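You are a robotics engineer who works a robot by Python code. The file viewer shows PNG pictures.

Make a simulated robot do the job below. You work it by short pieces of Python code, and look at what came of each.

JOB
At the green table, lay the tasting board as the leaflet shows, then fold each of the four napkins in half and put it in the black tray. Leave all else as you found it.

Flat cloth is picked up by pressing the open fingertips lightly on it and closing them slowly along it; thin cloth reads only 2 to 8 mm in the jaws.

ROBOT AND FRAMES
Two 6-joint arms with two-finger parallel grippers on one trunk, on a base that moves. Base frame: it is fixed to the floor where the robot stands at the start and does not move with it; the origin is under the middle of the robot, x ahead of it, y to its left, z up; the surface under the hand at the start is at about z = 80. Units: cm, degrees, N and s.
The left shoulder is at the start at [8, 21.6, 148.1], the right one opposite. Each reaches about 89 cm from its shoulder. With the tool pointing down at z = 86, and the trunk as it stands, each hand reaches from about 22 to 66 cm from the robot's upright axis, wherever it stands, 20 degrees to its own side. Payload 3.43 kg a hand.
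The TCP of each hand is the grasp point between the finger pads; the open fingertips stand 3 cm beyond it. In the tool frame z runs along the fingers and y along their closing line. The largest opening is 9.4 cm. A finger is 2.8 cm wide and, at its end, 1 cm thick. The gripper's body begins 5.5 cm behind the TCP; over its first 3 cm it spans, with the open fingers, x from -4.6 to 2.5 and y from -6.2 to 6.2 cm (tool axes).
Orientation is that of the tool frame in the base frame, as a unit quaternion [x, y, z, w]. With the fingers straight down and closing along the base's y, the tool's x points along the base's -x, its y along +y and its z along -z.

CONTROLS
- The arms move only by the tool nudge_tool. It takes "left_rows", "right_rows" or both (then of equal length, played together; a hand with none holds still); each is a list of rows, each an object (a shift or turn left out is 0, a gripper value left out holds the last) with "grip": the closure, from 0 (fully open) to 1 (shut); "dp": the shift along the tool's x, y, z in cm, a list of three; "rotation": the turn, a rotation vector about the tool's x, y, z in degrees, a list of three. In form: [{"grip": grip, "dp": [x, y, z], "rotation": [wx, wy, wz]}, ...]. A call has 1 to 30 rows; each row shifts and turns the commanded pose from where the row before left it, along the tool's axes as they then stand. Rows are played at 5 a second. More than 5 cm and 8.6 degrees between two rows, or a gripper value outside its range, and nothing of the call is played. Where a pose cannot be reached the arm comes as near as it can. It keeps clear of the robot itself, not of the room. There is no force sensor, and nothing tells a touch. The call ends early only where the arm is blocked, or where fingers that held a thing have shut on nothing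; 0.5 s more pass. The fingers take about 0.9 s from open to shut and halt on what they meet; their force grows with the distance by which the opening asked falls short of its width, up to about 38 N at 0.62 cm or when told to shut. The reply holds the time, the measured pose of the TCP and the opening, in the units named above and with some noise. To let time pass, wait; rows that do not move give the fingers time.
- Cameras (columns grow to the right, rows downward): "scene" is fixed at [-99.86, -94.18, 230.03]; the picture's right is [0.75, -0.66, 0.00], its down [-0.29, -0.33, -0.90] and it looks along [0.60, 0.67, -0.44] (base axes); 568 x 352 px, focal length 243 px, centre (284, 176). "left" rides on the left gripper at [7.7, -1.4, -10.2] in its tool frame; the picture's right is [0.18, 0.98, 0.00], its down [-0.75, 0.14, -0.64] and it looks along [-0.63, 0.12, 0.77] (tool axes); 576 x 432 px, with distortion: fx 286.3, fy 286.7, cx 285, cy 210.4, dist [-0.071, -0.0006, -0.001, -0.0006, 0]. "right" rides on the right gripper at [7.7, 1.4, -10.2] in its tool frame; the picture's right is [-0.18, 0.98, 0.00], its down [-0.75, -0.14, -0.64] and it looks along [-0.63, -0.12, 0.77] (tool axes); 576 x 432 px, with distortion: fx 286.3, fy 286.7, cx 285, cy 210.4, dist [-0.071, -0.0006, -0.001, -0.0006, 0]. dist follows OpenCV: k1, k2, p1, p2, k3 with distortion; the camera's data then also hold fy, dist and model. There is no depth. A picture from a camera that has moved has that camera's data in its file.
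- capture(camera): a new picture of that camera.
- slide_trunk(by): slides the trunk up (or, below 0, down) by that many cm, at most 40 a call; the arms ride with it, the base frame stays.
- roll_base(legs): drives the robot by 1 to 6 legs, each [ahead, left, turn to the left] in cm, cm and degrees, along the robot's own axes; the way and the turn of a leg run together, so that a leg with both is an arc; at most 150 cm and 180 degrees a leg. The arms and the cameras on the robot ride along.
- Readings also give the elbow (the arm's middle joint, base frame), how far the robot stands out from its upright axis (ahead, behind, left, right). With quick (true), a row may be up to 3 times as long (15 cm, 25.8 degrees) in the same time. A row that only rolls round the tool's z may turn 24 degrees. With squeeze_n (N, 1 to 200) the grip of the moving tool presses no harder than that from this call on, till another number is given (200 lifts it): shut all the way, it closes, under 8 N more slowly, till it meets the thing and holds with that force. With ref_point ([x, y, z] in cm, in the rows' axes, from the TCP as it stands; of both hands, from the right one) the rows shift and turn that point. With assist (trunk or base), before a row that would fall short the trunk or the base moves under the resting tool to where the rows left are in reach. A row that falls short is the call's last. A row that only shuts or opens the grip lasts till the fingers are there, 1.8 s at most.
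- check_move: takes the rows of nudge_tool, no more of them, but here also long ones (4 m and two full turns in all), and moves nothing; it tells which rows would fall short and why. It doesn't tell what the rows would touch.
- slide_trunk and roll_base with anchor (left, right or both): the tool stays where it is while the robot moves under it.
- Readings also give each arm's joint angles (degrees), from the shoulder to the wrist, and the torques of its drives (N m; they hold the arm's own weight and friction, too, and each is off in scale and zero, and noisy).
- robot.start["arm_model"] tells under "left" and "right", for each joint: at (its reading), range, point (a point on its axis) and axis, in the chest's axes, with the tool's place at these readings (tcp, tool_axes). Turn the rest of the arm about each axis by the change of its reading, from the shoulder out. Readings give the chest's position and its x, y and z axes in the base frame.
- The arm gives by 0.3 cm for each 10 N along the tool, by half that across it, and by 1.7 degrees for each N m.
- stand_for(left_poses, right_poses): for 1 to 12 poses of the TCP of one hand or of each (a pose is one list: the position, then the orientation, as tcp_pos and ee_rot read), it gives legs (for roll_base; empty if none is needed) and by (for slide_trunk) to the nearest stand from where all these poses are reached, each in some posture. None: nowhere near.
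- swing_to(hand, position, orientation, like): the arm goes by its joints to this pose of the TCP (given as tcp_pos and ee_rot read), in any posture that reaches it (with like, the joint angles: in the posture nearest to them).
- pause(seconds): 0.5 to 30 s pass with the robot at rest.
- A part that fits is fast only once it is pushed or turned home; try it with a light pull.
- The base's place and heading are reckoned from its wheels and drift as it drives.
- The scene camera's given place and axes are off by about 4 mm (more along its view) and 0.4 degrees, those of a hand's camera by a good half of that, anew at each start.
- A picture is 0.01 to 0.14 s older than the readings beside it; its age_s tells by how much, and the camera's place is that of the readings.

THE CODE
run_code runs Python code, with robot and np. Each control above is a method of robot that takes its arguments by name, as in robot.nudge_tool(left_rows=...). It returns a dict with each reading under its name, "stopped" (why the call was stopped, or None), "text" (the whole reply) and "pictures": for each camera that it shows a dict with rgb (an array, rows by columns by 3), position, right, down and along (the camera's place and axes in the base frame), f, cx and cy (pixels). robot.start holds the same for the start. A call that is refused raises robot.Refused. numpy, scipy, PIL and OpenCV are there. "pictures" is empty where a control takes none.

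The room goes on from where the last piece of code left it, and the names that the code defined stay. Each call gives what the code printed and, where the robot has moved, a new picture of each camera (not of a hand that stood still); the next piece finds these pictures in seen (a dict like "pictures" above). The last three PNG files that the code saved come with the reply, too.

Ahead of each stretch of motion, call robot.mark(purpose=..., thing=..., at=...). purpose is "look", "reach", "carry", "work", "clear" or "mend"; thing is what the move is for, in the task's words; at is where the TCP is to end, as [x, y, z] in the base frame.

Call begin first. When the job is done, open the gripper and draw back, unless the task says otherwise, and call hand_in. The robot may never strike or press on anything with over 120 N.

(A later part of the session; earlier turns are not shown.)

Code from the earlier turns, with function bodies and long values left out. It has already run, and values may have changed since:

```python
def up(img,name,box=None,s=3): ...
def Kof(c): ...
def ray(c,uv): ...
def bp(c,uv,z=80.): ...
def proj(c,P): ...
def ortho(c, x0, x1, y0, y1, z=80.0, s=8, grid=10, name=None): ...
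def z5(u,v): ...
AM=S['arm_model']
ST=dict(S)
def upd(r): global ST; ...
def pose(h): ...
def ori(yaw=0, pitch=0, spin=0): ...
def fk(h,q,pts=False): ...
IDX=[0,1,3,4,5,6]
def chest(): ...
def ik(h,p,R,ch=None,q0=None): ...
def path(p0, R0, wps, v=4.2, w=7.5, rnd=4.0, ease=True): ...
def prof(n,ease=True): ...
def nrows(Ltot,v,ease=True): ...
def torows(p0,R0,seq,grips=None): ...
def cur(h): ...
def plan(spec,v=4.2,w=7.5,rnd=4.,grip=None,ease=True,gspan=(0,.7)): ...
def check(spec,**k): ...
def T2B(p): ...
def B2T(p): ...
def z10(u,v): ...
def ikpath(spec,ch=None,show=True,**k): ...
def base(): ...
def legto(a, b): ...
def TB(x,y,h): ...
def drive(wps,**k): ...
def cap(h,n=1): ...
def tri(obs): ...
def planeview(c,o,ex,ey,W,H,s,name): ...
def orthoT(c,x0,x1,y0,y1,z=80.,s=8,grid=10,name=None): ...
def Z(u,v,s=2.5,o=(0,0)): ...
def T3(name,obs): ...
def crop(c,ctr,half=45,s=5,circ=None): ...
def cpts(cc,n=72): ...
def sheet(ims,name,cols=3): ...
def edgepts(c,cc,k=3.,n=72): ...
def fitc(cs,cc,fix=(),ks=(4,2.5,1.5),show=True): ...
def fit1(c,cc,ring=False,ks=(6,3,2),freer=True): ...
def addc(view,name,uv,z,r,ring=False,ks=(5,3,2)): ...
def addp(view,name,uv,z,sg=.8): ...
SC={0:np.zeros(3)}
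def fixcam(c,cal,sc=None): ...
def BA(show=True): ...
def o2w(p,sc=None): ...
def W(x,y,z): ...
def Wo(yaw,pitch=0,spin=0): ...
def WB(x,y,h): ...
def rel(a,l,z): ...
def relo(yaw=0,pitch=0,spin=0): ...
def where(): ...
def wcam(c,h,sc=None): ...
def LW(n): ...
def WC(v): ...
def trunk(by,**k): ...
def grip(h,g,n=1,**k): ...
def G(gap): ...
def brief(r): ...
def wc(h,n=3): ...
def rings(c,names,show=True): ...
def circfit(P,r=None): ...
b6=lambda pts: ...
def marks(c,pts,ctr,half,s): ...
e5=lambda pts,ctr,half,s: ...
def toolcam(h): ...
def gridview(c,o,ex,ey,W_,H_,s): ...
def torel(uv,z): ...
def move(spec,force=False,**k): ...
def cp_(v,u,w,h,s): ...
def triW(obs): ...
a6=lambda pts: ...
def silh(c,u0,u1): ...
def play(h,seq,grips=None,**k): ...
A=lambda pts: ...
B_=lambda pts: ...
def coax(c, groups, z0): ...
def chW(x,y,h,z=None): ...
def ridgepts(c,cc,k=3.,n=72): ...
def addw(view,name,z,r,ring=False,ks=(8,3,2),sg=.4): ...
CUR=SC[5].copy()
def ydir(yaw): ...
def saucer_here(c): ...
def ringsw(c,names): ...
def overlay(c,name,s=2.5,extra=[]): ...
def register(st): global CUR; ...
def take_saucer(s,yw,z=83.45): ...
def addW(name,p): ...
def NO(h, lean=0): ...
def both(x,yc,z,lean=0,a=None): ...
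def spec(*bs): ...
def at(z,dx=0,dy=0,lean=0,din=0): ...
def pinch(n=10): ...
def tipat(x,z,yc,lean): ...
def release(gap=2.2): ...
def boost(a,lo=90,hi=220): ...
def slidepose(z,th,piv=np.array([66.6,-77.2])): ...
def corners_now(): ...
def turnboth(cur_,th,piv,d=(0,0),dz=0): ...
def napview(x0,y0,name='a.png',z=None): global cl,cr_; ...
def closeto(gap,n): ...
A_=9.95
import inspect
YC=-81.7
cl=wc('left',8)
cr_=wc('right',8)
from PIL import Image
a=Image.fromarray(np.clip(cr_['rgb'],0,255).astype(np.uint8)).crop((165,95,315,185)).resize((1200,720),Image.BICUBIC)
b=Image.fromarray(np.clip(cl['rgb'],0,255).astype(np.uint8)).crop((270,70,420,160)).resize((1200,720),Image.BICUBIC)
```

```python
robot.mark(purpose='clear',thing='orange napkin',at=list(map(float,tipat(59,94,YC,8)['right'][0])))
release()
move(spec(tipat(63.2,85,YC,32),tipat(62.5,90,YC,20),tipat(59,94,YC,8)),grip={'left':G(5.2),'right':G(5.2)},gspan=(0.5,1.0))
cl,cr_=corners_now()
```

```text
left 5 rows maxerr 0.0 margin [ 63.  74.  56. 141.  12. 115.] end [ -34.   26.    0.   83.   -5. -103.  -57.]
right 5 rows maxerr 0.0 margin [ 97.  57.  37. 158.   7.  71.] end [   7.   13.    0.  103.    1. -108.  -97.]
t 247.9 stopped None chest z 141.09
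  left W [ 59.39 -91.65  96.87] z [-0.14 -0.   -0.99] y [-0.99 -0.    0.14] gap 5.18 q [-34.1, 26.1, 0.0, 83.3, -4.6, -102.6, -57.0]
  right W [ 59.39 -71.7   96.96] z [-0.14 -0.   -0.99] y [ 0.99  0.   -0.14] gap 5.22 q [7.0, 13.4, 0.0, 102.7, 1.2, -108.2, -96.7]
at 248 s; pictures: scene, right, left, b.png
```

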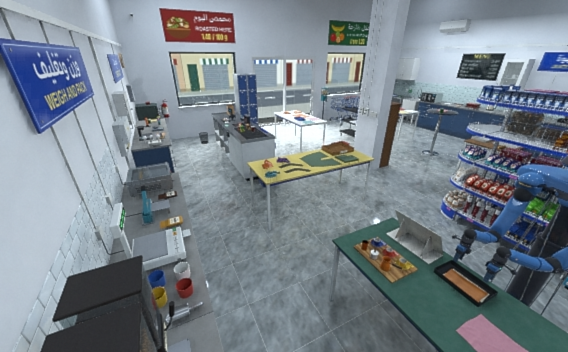

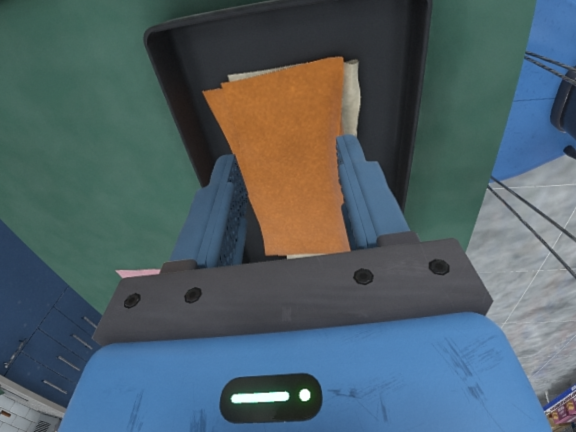

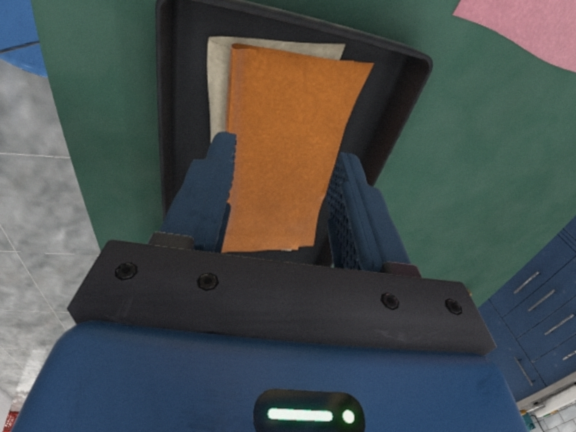

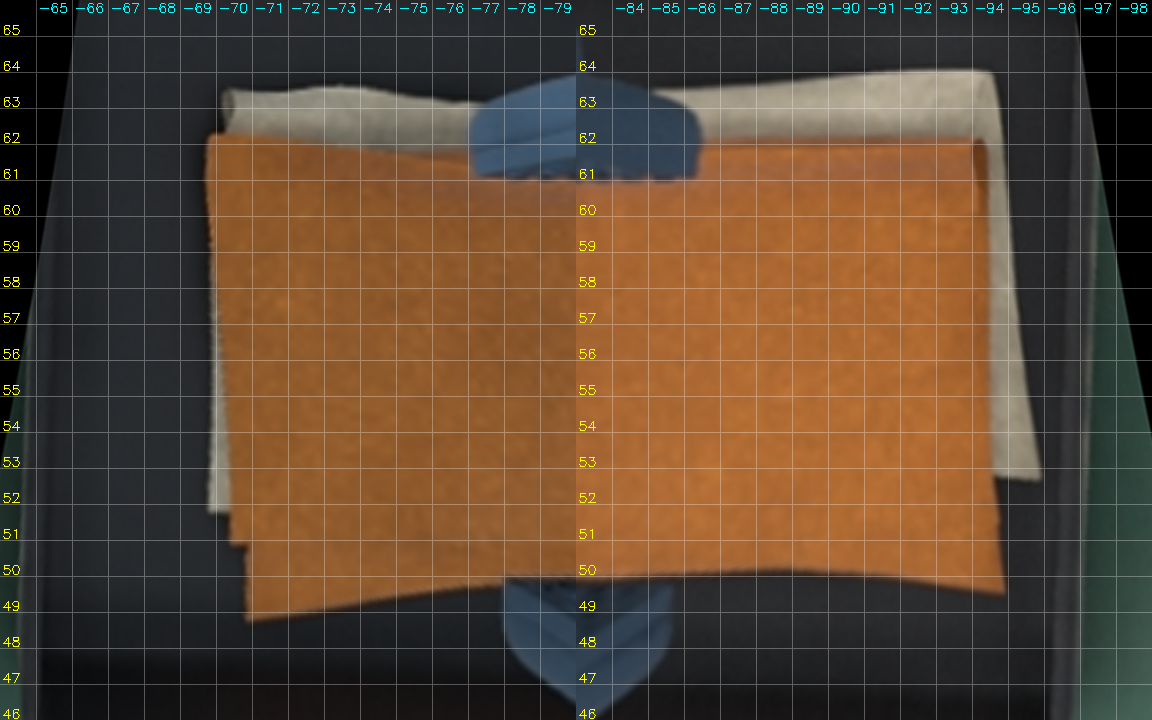

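```python
def test(poses,bx,by,cz,hd=180):
    out=[]
    for h in('left','right'):
        q=ST[h+'_joint angles']; E=[];M=[]
        rg=np.array(AM[h]['range'])
        for ps in poses:
            q,e=ik(h,*ps[h],chW(bx,by,hd,cz),q); E.append(e); M.append(np.minimum(q-rg[:,0],rg[:,1]-q)[IDX])
        out.append((max(E),np.array(M).min(0).round(0).tolist(),round(q[3])))
    return out
print('pick')
for bx in (94,97,100.5):
  for cz in (126,130,134,138,141):
    print(bx,cz,test([both(29.7,-112.5,87.5),both(29.7,-112.5,82.7)],bx,-112.5,cz))
print('tray')
for bx in (112,116,120):
  for cz in (126,130,134):
    print(bx,cz,test([tipat(53,98.5,-84.3,20),tipat(50.5,93.5,YC,20),tipat(56,86.5,YC,30),tipat(60.6,83,YC,32),tipat(63.2,85.5,YC,32),tipat(62.5,90,YC,20)],bx,-98,cz))
print(ST['stands out'] if 'stands out' in ST else [k for k in ST])
```

```text
pick
94 126 [(0.0, [95.0, 84.0, 61.0, 164.0, 5.0, 94.0], 63), (0.0, [95.0, 84.0, 61.0, 164.0, 5.0, 94.0], 63)]
94 130 [(0.0, [95.0, 85.0, 54.0, 164.0, 12.0, 94.0], 56), (0.0, [95.0, 85.0, 54.0, 164.0, 12.0, 94.0], 56)]
94 134 [(0.0, [95.0, 84.0, 45.0, 164.0, 18.0, 94.0], 47), (0.0, [95.0, 84.0, 45.0, 164.0, 18.0, 94.0], 47)]
94 138 [(0.0, [95.0, 81.0, 32.0, 164.0, 26.0, 94.0], 34), (0.0, [95.0, 81.0, 32.0, 164.0, 26.0, 94.0], 34)]
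94 141 [(0.33, [95.0, 73.0, 10.0, 164.0, 33.0, 94.0], 12), (0.33, [95.0, 73.0, 10.0, 164.0, 33.0, 94.0], 12)]
97 126 [(0.0, [96.0, 78.0, 49.0, 164.0, 11.0, 93.0], 51), (0.0, [96.0, 78.0, 49.0, 164.0, 11.0, 93.0], 51)]
97 130 [(0.0, [96.0, 78.0, 40.0, 164.0, 17.0, 93.0], 42), (0.0, [96.0, 78.0, 40.0, 164.0, 17.0, 93.0], 42)]
97 134 [(0.0, [96.0, 74.0, 25.0, 164.0, 25.0, 93.0], 27), (0.0, [96.0, 74.0, 25.0, 164.0, 25.0, 93.0], 27)]
97 138 [(1.02, [96.0, 70.0, 10.0, 164.0, 35.0, 93.0], 12), (1.02, [96.0, 70.0, 10.0, 164.0, 35.0, 93.0], 12)]
97 141 [(2.22, [96.0, 69.0, 10.0, 164.0, 48.0, 93.0], 12), (2.22, [96.0, 69.0, 10.0, 164.0, 48.0, 93.0], 12)]
100.5 126 [(0.0, [97.0, 66.0, 25.0, 164.0, 19.0, 92.0], 27), (0.0, [97.0, 66.0, 25.0, 164.0, 19.0, 92.0], 27)]
100.5 130 [(0.65, [97.0, 63.0, 10.0, 164.0, 28.0, 92.0], 12), (0.65, [97.0, 63.0, 10.0, 164.0, 28.0, 92.0], 12)]
100.5 134 [(1.88, [97.0, 62.0, 10.0, 164.0, 41.0, 92.0], 12), (1.88, [97.0, 62.0, 10.0, 164.0, 41.0, 92.0], 12)]
100.5 138 [(3.3, [97.0, 65.0, 10.0, 164.0, 47.0, 92.0], 12), (3.29, [97.0, 65.0, 10.0, 164.0, 47.0, 92.0], 12)]
100.5 141 [(4.49, [97.0, 68.0, 10.0, 164.0, 51.0, 92.0], 12), (4.48, [97.0, 68.0, 10.0, 164.0, 51.0, 92.0], 12)]
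tray
112 126 [(1.41, [62.0, 78.0, 36.0, 142.0, 0.0, 106.0], 109), (3.15, [98.0, 62.0, 16.0, 159.0, 0.0, 74.0], 129)]
112 130 [(0.0, [62.0, 75.0, 41.0, 142.0, 1.0, 107.0], 106), (1.21, [98.0, 59.0, 21.0, 159.0, 0.0, 74.0], 125)]
112 134 [(0.0, [62.0, 74.0, 45.0, 142.0, 7.0, 108.0], 102), (0.0, [98.0, 57.0, 26.0, 159.0, 2.0, 73.0], 121)]
116 126 [(0.0, [66.0, 80.0, 42.0, 144.0, 1.0, 105.0], 102), (1.81, [99.0, 68.0, 23.0, 160.0, 0.0, 75.0], 121)]
116 130 [(0.0, [66.0, 80.0, 47.0, 144.0, 6.0, 106.0], 99), (0.0, [99.0, 65.0, 28.0, 160.0, 0.0, 75.0], 117)]
116 134 [(0.0, [66.0, 78.0, 52.0, 144.0, 11.0, 107.0], 95), (0.0, [99.0, 63.0, 33.0, 160.0, 6.0, 74.0], 113)]
120 126 [(0.0, [69.0, 74.0, 49.0, 145.0, 6.0, 104.0], 94), (0.14, [100.0, 73.0, 30.0, 160.0, 0.0, 76.0], 113)]
120 130 [(0.0, [69.0, 77.0, 53.0, 145.0, 11.0, 105.0], 91), (0.0, [100.0, 71.0, 35.0, 160.0, 5.0, 75.0], 109)]
120 134 [(0.0, [69.0, 78.0, 56.0, 145.0, 16.0, 106.0], 87), (0.0, [100.0, 69.0, 40.0, 160.0, 10.0, 75.0], 106)]
[57.0, 40.0, 36.0, 38.0]
at 248 s; pictures: none, as the robot has not moved
```

```python
CZ=126.5
print(test([tipat(53,98.5,-84.3,20),tipat(50.5,93.5,YC,20),tipat(56,86.5,YC,30),tipat(60.6,83,YC,32),tipat(63.2,85.5,YC,32),tipat(62.5,90,YC,22)],123,-92,CZ))
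print(test([both(29.6,-112.5,87.5),both(29.6,-112.5,82.7),both(29.6,-112.5,90,2),both(29.6,-112.5,98,14),tipat(27,98.5,-112.5,22)],98.5,-112.5,CZ))
print(test([both(29.9,-142.3,87.5),both(29.9,-142.3,82.7),both(29.9,-142.3,90,4),both(31,-142.3,98,14),tipat(29,98.5,-142.3,22)],100.5,-142.3,CZ))
b=base(); bw=o2w([b[0],b[1],0]); print(bw)
```

```text
[(0.0, [78.0, 74.0, 48.0, 149.0, 8.0, 99.0], 96), (0.0, [103.0, 77.0, 36.0, 163.0, 4.0, 83.0], 108)]
[(0.0, [95.0, 74.0, 39.0, 159.0, 6.0, 92.0], 82), (0.0, [95.0, 74.0, 39.0, 159.0, 6.0, 92.0], 82)]
[(0.0, [95.0, 67.0, 25.0, 159.0, 7.0, 92.0], 82), (0.0, [95.0, 67.0, 25.0, 159.0, 7.0, 92.0], 82)]
[112.02 -98.37   0.  ]
at 248 s; pictures: none, as the robot has not moved
```

```python
BX,BY=98.5,-112.5
dz=ST['chest position'][2]-CZ
robot.mark(purpose='reach',thing='pink napkin',at=list(map(float,W(29.6,BY+A_,87.5))))
move(spec(both(bw[0]-(BX-29.6),bw[1],87.8+dz,0)))
drive([WB(BX,BY,180)])
print(where())
```

```text
left 8 rows maxerr 0.0 margin [ 74.  74.  49. 160.  10.  93.] end [ -11.   50.    0.   51.   -0. -101.  -79.]
right 8 rows maxerr 0.0 margin [ 96.  74.  46. 163.   6.  77.] end [ -11.   50.    0.   51.    0. -101.  -79.]
t 250.7 stopped None chest z 141.09
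  left W [  43.21 -108.32  102.41] z [ 0.  0. -1.] y [-1. -0. -0.] gap 5.18 q [-10.8, 49.9, 0.0, 50.9, 0.0, -100.9, -79.1]
  right W [ 43.08 -88.5  102.36] z [ 0.  0. -1.] y [ 1. -0.  0.] gap 5.22 q [-10.9, 50.3, 0.0, 50.0, -0.2, -100.5, -79.1]
legs [[13.6 14.1 -0. ]]
t 253.0 stopped None chest z 141.1
  left W [  29.88 -122.05  102.5 ] z [ 0.  0. -1.] y [-1.  0. -0.] gap 5.18 q [-10.8, 50.0, 0.0, 50.8, 0.0, -100.9, -79.2]
  right W [  29.78 -102.18  102.4 ] z [ 0.  0. -1.] y [ 1. -0.  0.] gap 5.22 q [-10.8, 50.3, 0.0, 50.0, -0.2, -100.5, -79.2]
aim [ 123.1 -131.5  170.4] got [ 123.46 -131.17  170.37] T [ 109.18 -111.62] 185.66906985589637
base W [  98.8  -112.14] 180.0 L [  29.88 -122.05  102.5 ] R [  29.78 -102.18  102.4 ]
None
at 253 s; pictures: scene, right, left
```

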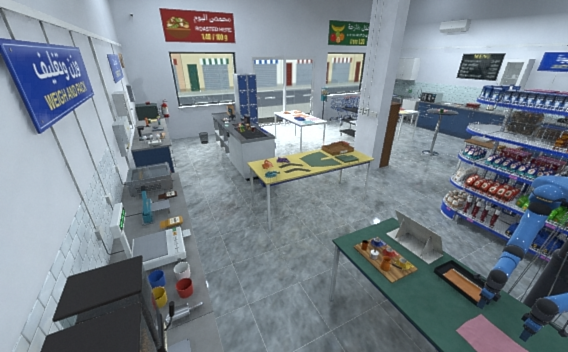

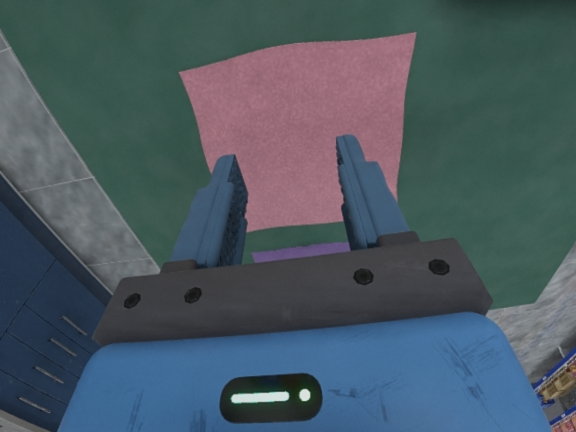

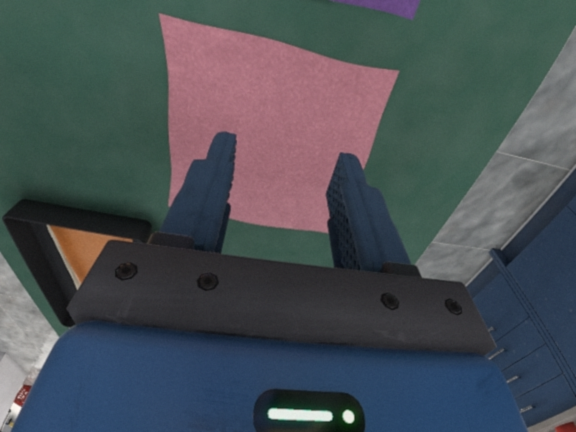

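```python
napview(30,-112.3,name='b.png')
trunk(-(ST['chest position'][2]-CZ))
print(where())
napview(30,-112.3)
```

```text
trunk None [123.37, -131.29, 126.51]
base W [  98.73 -112.28] 180.0 L [  29.79 -122.14   87.95] R [  29.67 -102.3    87.87]
None
at 255 s; pictures: scene, right, left, b.png, a.png
```

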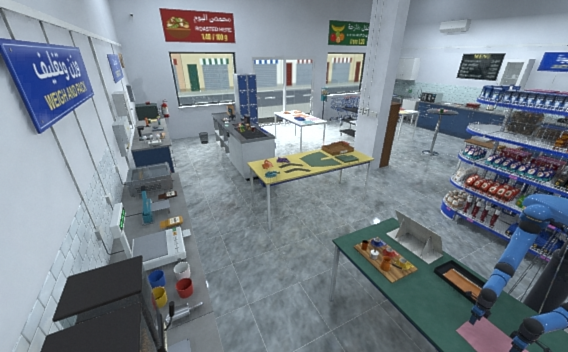

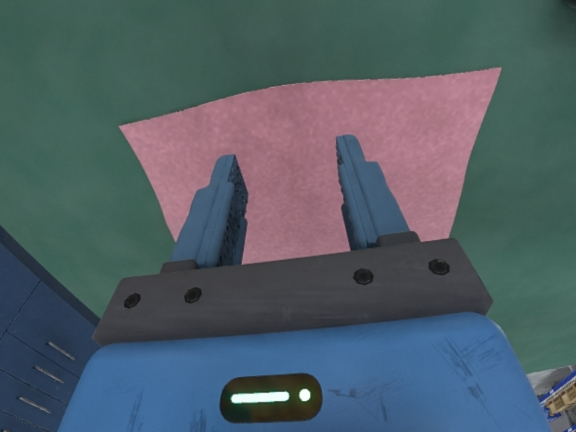

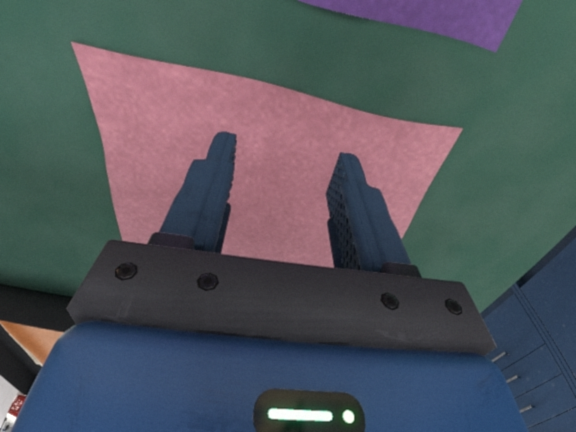

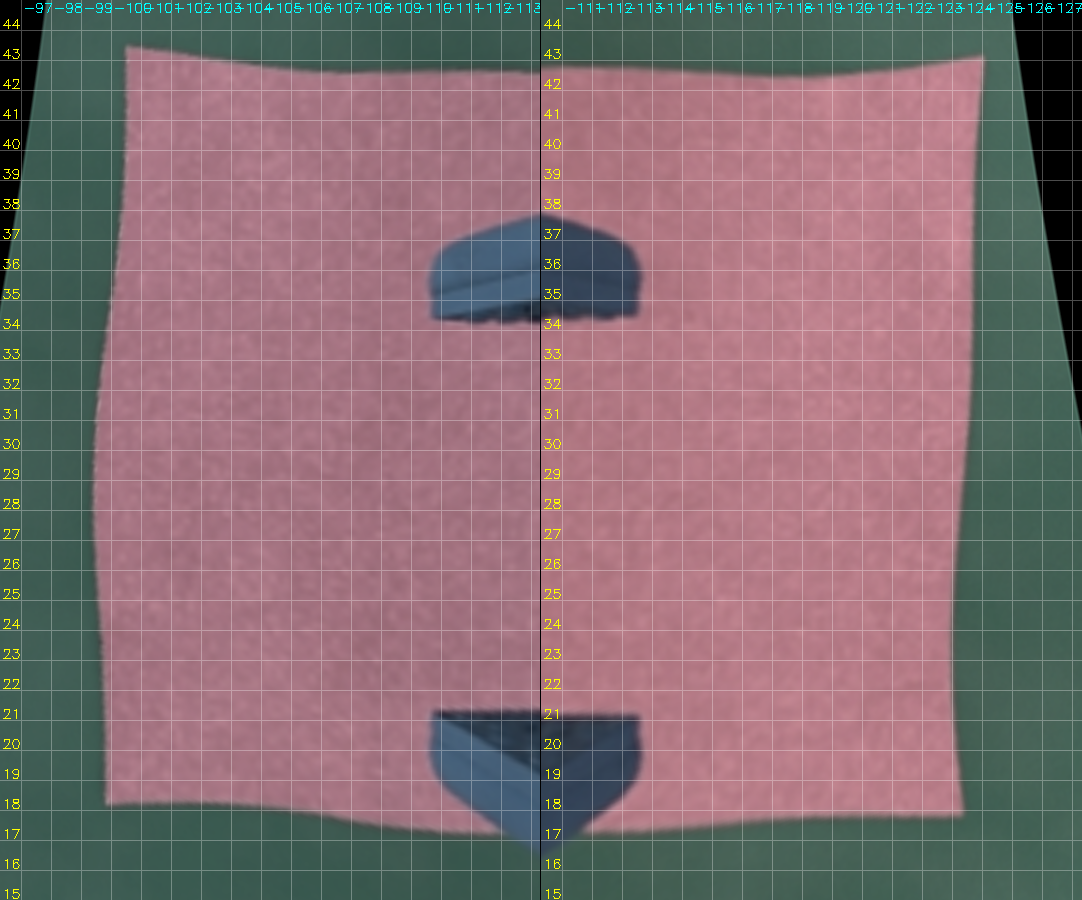

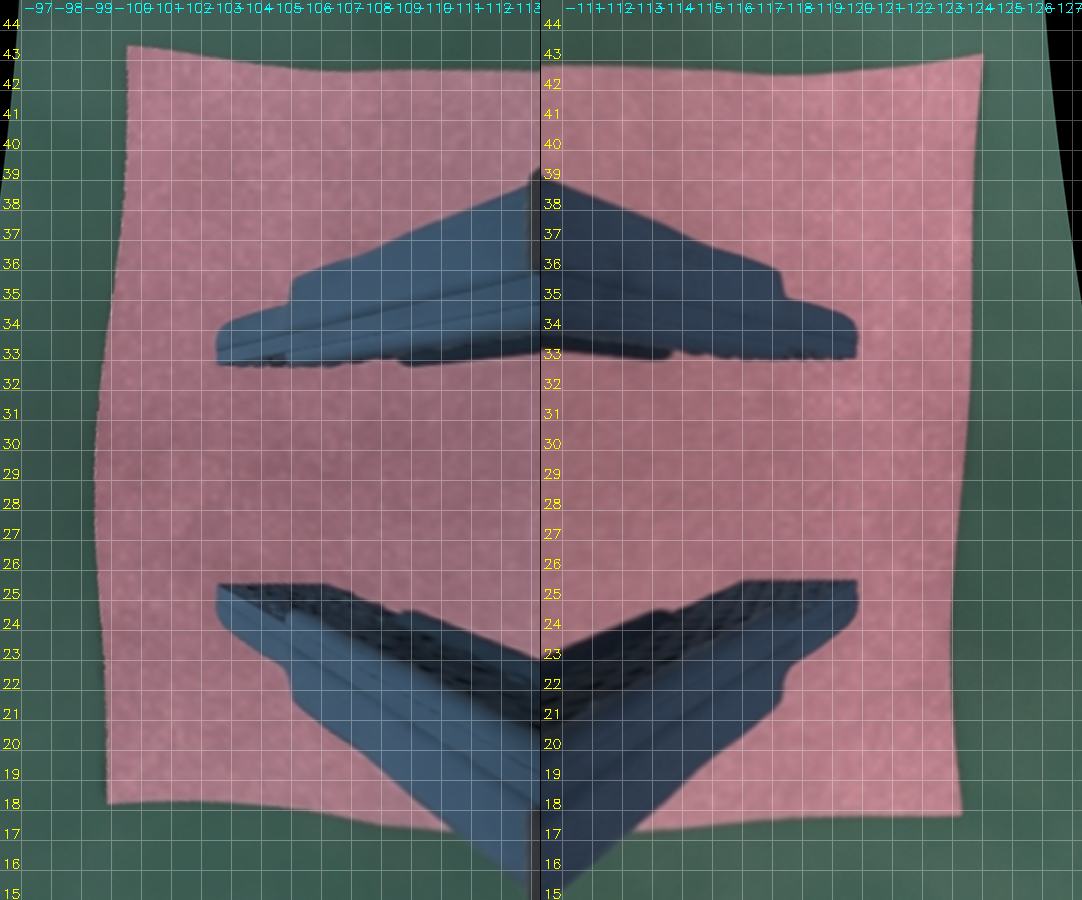

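```python
PL=(29.7,-121.1); PR=(30.05,-101.2)
tq=lambda: {h:np.round(ST[[k for k in ST if k.startswith(h) and 'torque' in k][0]],1).tolist() for h in('left','right')}
print(tq())
robot.mark(purpose='reach',thing='pink napkin',at=list(map(float,W(*PR,82.78))))
move(spec(at(84.6)),keep=True)
print(tq())
move(spec(at(82.78)),v=1.2,keep=True)
print(tq())
napview(30,-111.2)
```

```text
{'left': [-0.4, 21.0, 0.0, 6.3, -0.0, -0.0, 0.1], 'right': [-0.4, 20.3, -0.2, 7.0, -0.0, 0.1, -0.1]}
left 1 rows maxerr 0.0 margin [ 95.  73.  41. 164.  21.  94.] end [-12.  51.   0.  43.  -0. -94. -78.]
right 1 rows maxerr 0.0 margin [ 97.  75.  46. 164.  19.  92.] end [-10.  49.   0.  48.   0. -96. -80.]
t 256.1 stopped None chest z 126.51
  left W [  29.78 -121.12   84.58] z [ 0.  0. -1.] y [-1.  0. -0.] gap 5.18 q [-11.8, 50.5, 0.0, 43.9, 0.0, -94.5, -78.2]
  right W [  30.11 -101.24   84.53] z [ 0.  0. -1.] y [ 1. -0.  0.] gap 5.22 q [-9.9, 48.6, 0.0, 47.5, -0.1, -96.3, -80.1]
{'left': [0.1, 20.8, -0.2, 6.9, 0.0, -0.2, 0.0], 'right': [-0.3, 19.8, -0.1, 7.5, -0.0, -0.0, -0.1]}
left 2 rows maxerr 0.0 margin [ 95.  73.  37. 164.  23.  94.] end [-12.  51.   0.  39.  -0. -90. -78.]
right 2 rows maxerr 0.0 margin [ 97.  75.  42. 164.  20.  92.] end [-10.  49.   0.  44.   0. -93. -80.]
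t 257.0 stopped None chest z 126.54
  left W [  29.75 -121.11   83.1 ] z [ 0.  0. -1.] y [-1.  0.  0.] gap 5.15 q [-11.7, 51.3, 0.0, 39.6, 0.0, -90.9, -78.2]
  right W [  30.07 -101.21   83.11] z [-0.  0. -1.] y [ 1. -0. -0.] gap 5.18 q [-9.9, 49.1, 0.0, 43.8, -0.2, -93.1, -80.1]
{'left': [-0.6, 17.0, 0.1, 4.2, 0.1, 0.1, 0.0], 'right': [-0.5, 16.1, -0.3, 5.2, 0.1, 0.2, -0.1]}
at 257 s; pictures: scene, right, left, a.png
```

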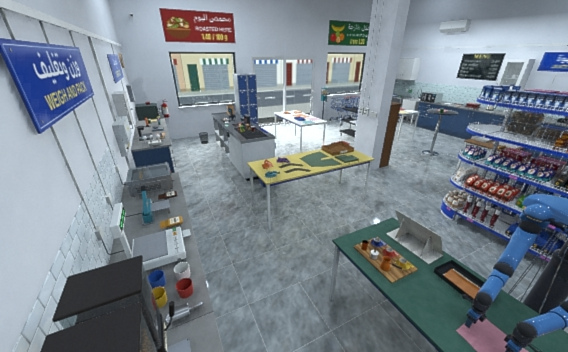

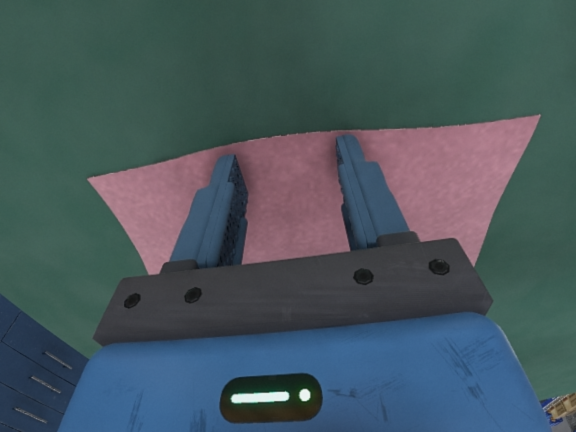

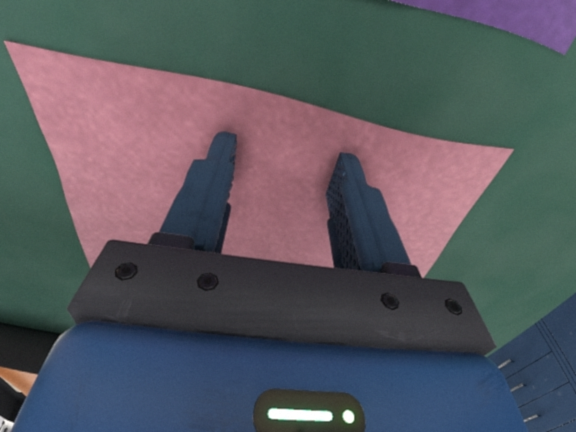

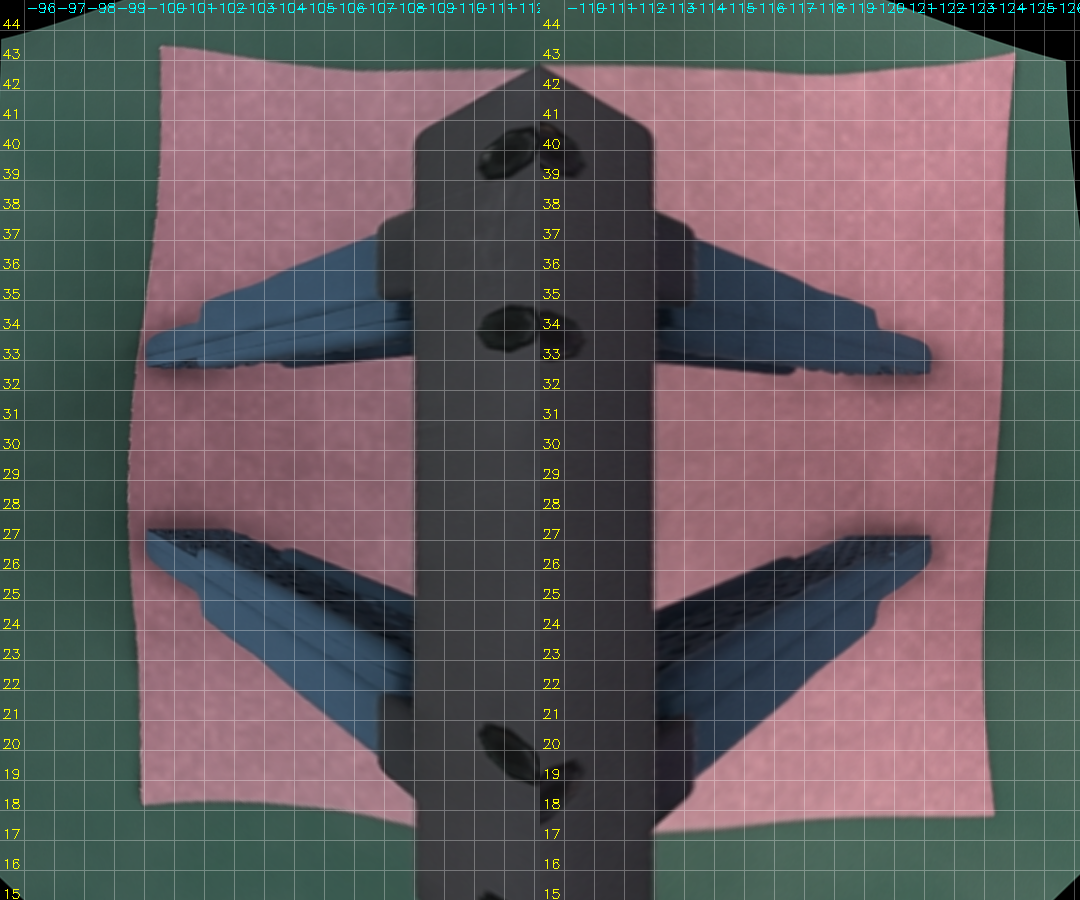

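```python
robot.mark(purpose='work',thing='pink napkin',at=list(map(float,W(*PR,82.9))))
pinch()
print(tq())
napview(30,-112)
```

```text
t 262.6 stopped None chest z 126.51
  left W [  29.64 -121.1    83.1 ] z [-0.  0. -1.] y [-1.  0.  0.] gap 0.19 q [-11.7, 51.3, 0.0, 39.5, 0.0, -90.7, -78.3]
  right W [  30.02 -101.21   83.12] z [-0. -0. -1.] y [ 1.  0. -0.] gap 0.19 q [-9.8, 48.7, 0.0, 44.6, 0.1, -93.1, -80.3]
{'left': [0.1, 16.6, 0.1, 4.3, -0.1, -0.4, 0.1], 'right': [-0.2, 15.8, -0.2, 4.8, -0.0, -0.4, -0.1]}
at 263 s; pictures: scene, right, left, a.png
```

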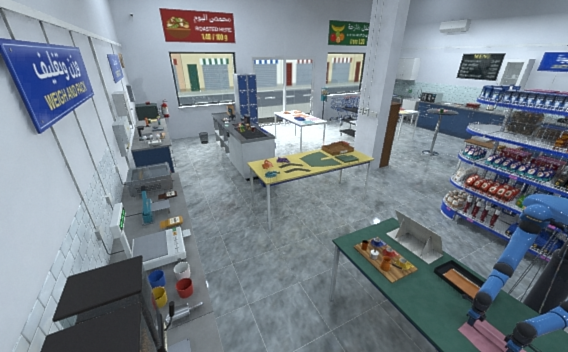

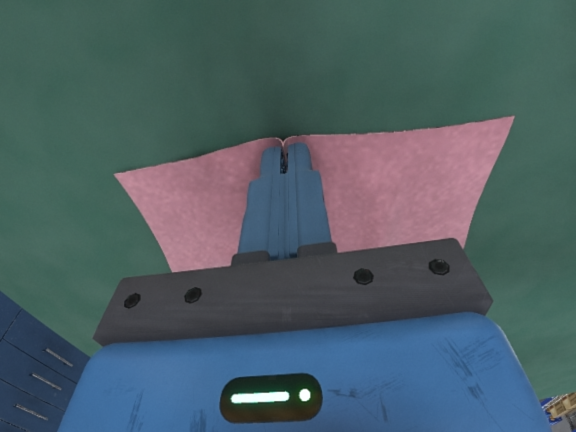

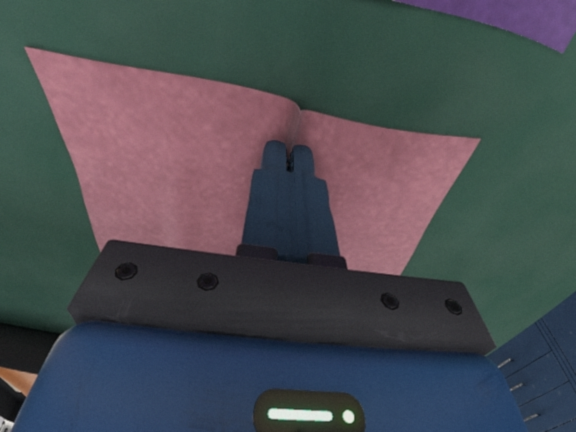

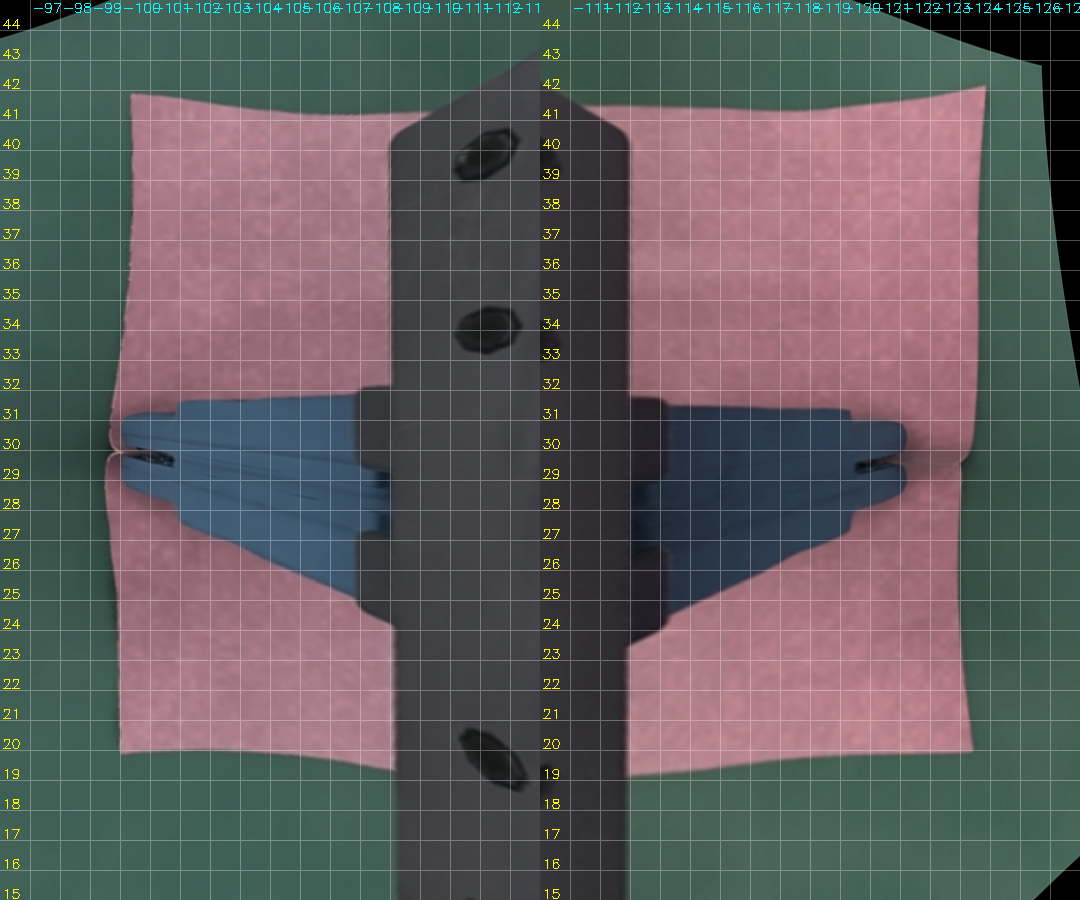

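```python
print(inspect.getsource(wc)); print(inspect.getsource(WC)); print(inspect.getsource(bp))
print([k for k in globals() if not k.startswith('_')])
c=cap('scene',4)
Image.fromarray(c['rgb']).crop((380,130,568,352)).resize((940,1110),Image.BICUBIC).save('a.png')
```

```text
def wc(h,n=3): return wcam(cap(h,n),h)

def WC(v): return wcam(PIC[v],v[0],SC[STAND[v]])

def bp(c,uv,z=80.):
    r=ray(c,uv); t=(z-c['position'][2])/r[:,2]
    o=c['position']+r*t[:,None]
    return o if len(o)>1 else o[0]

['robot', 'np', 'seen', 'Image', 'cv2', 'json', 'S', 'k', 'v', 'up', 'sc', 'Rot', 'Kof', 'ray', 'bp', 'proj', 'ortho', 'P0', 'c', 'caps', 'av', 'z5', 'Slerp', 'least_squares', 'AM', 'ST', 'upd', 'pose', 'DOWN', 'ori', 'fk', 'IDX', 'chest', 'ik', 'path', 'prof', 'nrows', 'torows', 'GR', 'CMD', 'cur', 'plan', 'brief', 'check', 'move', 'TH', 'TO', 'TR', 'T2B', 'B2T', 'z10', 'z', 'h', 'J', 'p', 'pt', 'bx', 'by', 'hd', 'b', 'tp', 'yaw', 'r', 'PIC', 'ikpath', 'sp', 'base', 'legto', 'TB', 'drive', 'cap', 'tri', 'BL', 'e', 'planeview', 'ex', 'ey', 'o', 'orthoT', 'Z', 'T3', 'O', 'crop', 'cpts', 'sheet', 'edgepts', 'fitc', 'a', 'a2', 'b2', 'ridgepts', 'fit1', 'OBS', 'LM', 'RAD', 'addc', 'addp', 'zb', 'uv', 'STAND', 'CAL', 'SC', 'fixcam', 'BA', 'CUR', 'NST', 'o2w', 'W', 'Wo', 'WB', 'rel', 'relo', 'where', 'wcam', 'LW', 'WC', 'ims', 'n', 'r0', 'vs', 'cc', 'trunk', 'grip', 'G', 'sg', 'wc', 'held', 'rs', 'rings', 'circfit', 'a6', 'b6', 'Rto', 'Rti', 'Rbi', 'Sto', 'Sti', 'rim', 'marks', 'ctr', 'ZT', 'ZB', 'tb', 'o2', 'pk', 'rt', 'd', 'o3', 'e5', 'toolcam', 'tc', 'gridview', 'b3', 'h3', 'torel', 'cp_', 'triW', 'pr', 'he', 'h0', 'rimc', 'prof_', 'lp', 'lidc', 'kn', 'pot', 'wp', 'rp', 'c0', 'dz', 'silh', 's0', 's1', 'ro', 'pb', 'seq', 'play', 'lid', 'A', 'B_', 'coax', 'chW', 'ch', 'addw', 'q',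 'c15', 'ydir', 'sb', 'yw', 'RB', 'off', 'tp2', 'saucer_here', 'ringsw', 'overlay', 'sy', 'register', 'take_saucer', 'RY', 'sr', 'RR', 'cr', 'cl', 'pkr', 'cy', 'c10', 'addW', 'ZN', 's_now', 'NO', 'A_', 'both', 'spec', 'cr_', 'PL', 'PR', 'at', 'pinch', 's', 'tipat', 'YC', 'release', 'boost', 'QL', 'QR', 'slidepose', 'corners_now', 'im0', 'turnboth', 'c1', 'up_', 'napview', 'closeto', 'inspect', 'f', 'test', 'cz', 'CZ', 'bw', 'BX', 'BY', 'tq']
at 263 s; pictures: a.png
```

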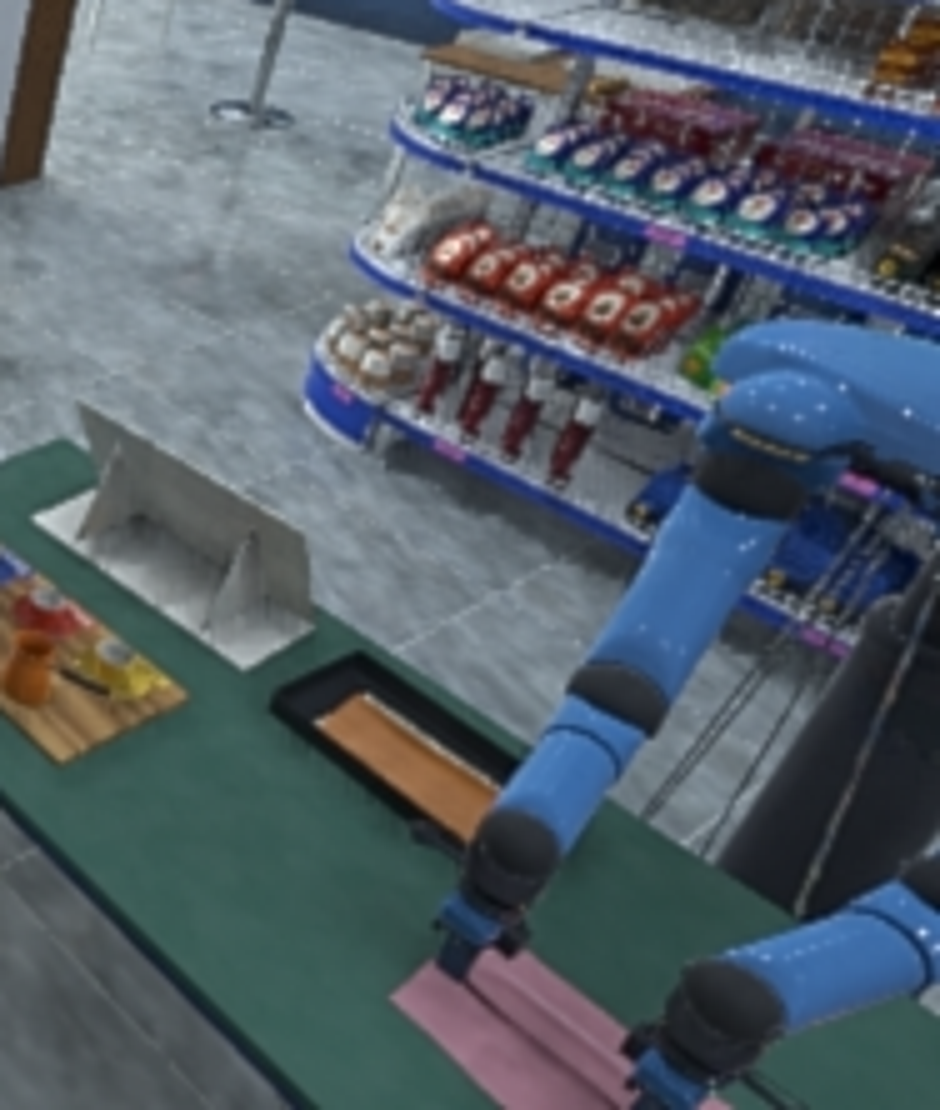

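```python
print(SC if len(str(SC))<1500 else len(SC), CUR)
P=bp(c,np.array([[441,212],[454,220],[500,243],[550,268]],float),0.); print(P)
P2=bp(c,np.array([[455,212],[505,238],[548,260]],float),12.); print(P2)
for nm,Q in (('floor',P),('lip',P2)):
    print(nm,[np.round(B2T(p),0).tolist() for p in Q],[np.round(o2w(p),0).tolist() for p in Q])
```

```text
{0: array([0., 0., 0.]), 1: array([-2.02, -0.07, -1.56]), 2: array([-3.22,  2.74, -3.39]), 3: array([-3.21,  2.51, -3.11]), 4: array([-2.51,  2.95, -1.62]), 5: array([-2.71,  3.3 , -1.26]), 6: array([-2.63,  3.07, -1.77]), 7: array([-0.27,  8.07, -5.71]), 8: array([-0.27,  8.07, -5.71]), 9: array([-0.27,  8.07, -5.71])} [-0.27  8.07 -5.71]
[[ 314.1   -16.86    0.  ]
 [ 305.42  -38.27    0.  ]
 [ 293.47  -97.48   -0.  ]
 [ 283.42 -147.26    0.  ]]
[[ 308.81  -35.39   12.  ]
 [ 290.15  -99.62   12.  ]
 [ 278.69 -141.73   12.  ]]
floor [[263.0, 49.0, 0.0], [260.0, 26.0, 0.0], [264.0, -34.0, -0.0], [268.0, -85.0, 0.0]] [[268.0, 32.0, 0.0], [263.0, 10.0, 0.0], [261.0, -51.0, -0.0], [259.0, -101.0, 0.0]]
lip [[263.0, 30.0, 12.0], [262.0, -37.0, 12.0], [262.0, -81.0, 12.0]] [[266.0, 13.0, 12.0], [258.0, -53.0, 12.0], [254.0, -97.0, 12.0]]
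at 263 s; pictures: none, as the robot has not moved
```

```python
yc=(PL[1]+PR[1])/2
robot.mark(purpose='work',thing='pink napkin',at=list(map(float,tipat(28.7,98.2,yc,20)['right'][0])))
move(spec(at(90,lean=2),at(98,lean=14),tipat(28.7,98.2,yc,20)),v=2.5,keep=True)
cl=wc('left',4); cr_=wc('right',4)
a=Image.fromarray(cr_['rgb']).crop((220,40,400,220)).resize((720,720),Image.BICUBIC); b=Image.fromarray(cl['rgb']).crop((190,30,370,210)).resize((720,720),Image.BICUBIC)
sheet([np.array(a),np.array(b)],'a.png',2)
```

```text
left 10 rows maxerr 0.0 margin [ 94.  73.  39. 159.   6.  93.] end [ -13.   45.    0.   83.   -5. -108.  -79.]
right 10 rows maxerr 0.0 margin [ 96.  75.  43. 160.   6.  91.] end [ -11.   45.    0.   84.   -4. -109.  -81.]
t 265.6 stopped None chest z 126.5
  left W [  29.7  -121.11  100.88] z [-0.34  0.   -0.94] y [-0.94  0.    0.34] gap 0.19 q [-13.2, 44.9, 0.0, 83.3, -4.6, -108.6, -79.0]
  right W [  29.83 -101.26  100.95] z [-0.34 -0.   -0.94] y [ 0.94 -0.   -0.34] gap 0.19 q [-11.1, 44.1, 0.0, 85.0, -3.9, -109.3, -80.9]
at 266 s; pictures: scene, right, left, a.png
```

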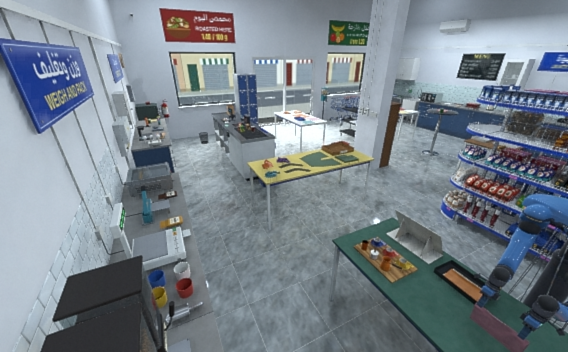

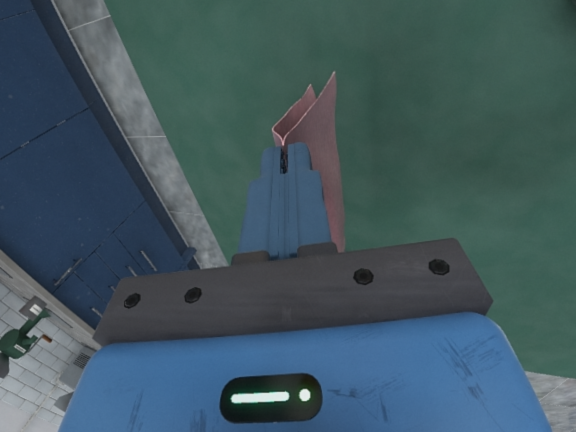

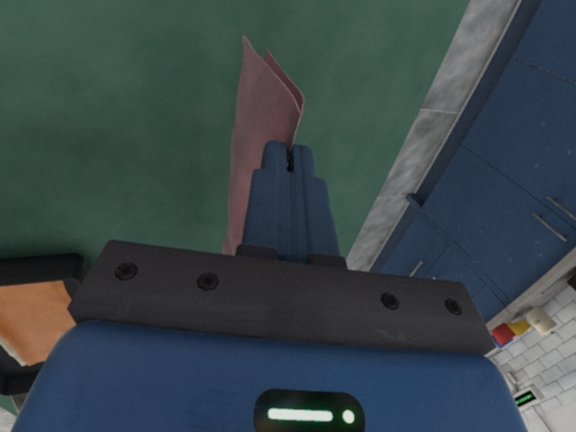

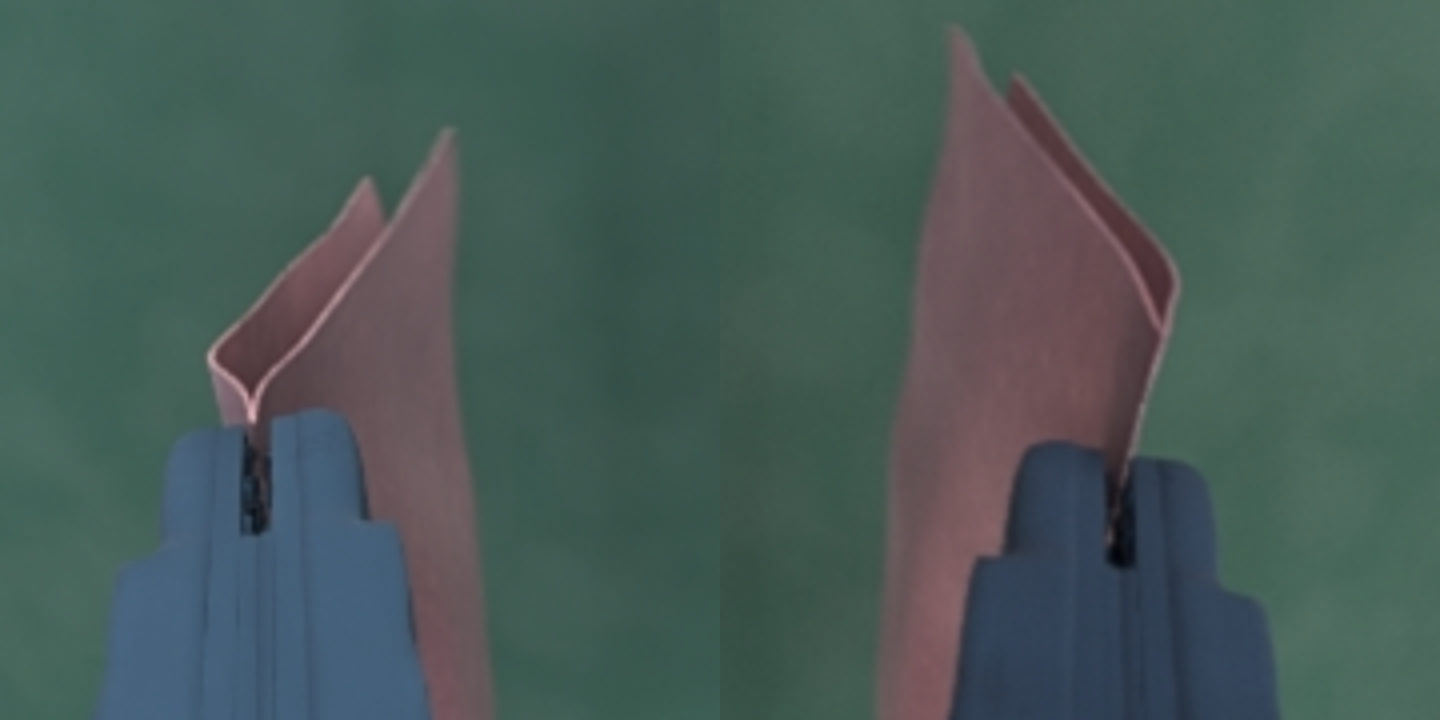

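```python
YC=-81.0
lay=[tipat(51.3,93.4,YC,20),tipat(51.3,92.65,YC,22),tipat(52.4,90.4,YC,25),tipat(56.8,86.3,YC,30),tipat(61.4,82.9,YC,32),tipat(64,85.4,YC,32),tipat(62.5,90,YC,24)]
print(test(lay,123,-83,CZ))
robot.mark(purpose='carry',thing='pink napkin',at=list(map(float,lay[4]['right'][0])))
drive([WB(123,-83,180)])
print(where())
cl=wc('left',3); cr_=wc('right',3)
sheet([ortho(cr_,42,72,-80,-60,z=84.2,s=25,grid=1),ortho(cl,42,72,-103,-83,z=84.2,s=25,grid=1)],'a.png',2)
```

```text
[(0.0, [88.0, 79.0, 39.0, 154.0, 10.0, 94.0], 105), (0.0, [93.0, 77.0, 37.0, 157.0, 9.0, 91.0], 107)]
legs [[-24.3 -29.3   0. ]]
t 268.9 stopped None chest z 126.5
  left W [ 54.05 -91.8  100.84] z [-0.34  0.   -0.94] y [-0.94 -0.    0.34] gap 0.19 q [-13.2, 44.9, 0.0, 83.4, -4.6, -108.7, -79.1]
  right W [ 54.07 -71.91 100.88] z [-0.34 -0.   -0.94] y [ 0.94  0.   -0.34] gap 0.19 q [-11.1, 44.1, 0.0, 85.0, -3.9, -109.3, -80.9]
aim [ 152.2 -106.5  170.4] got [ 152.17 -106.16  170.59] T [130.28 -79.92] 185.889486538614
base W [122.94 -82.7 ] 180.2 L [ 54.05 -91.8  100.84] R [ 54.07 -71.91 100.88]
None
at 269 s; pictures: scene, right, left, a.png
```

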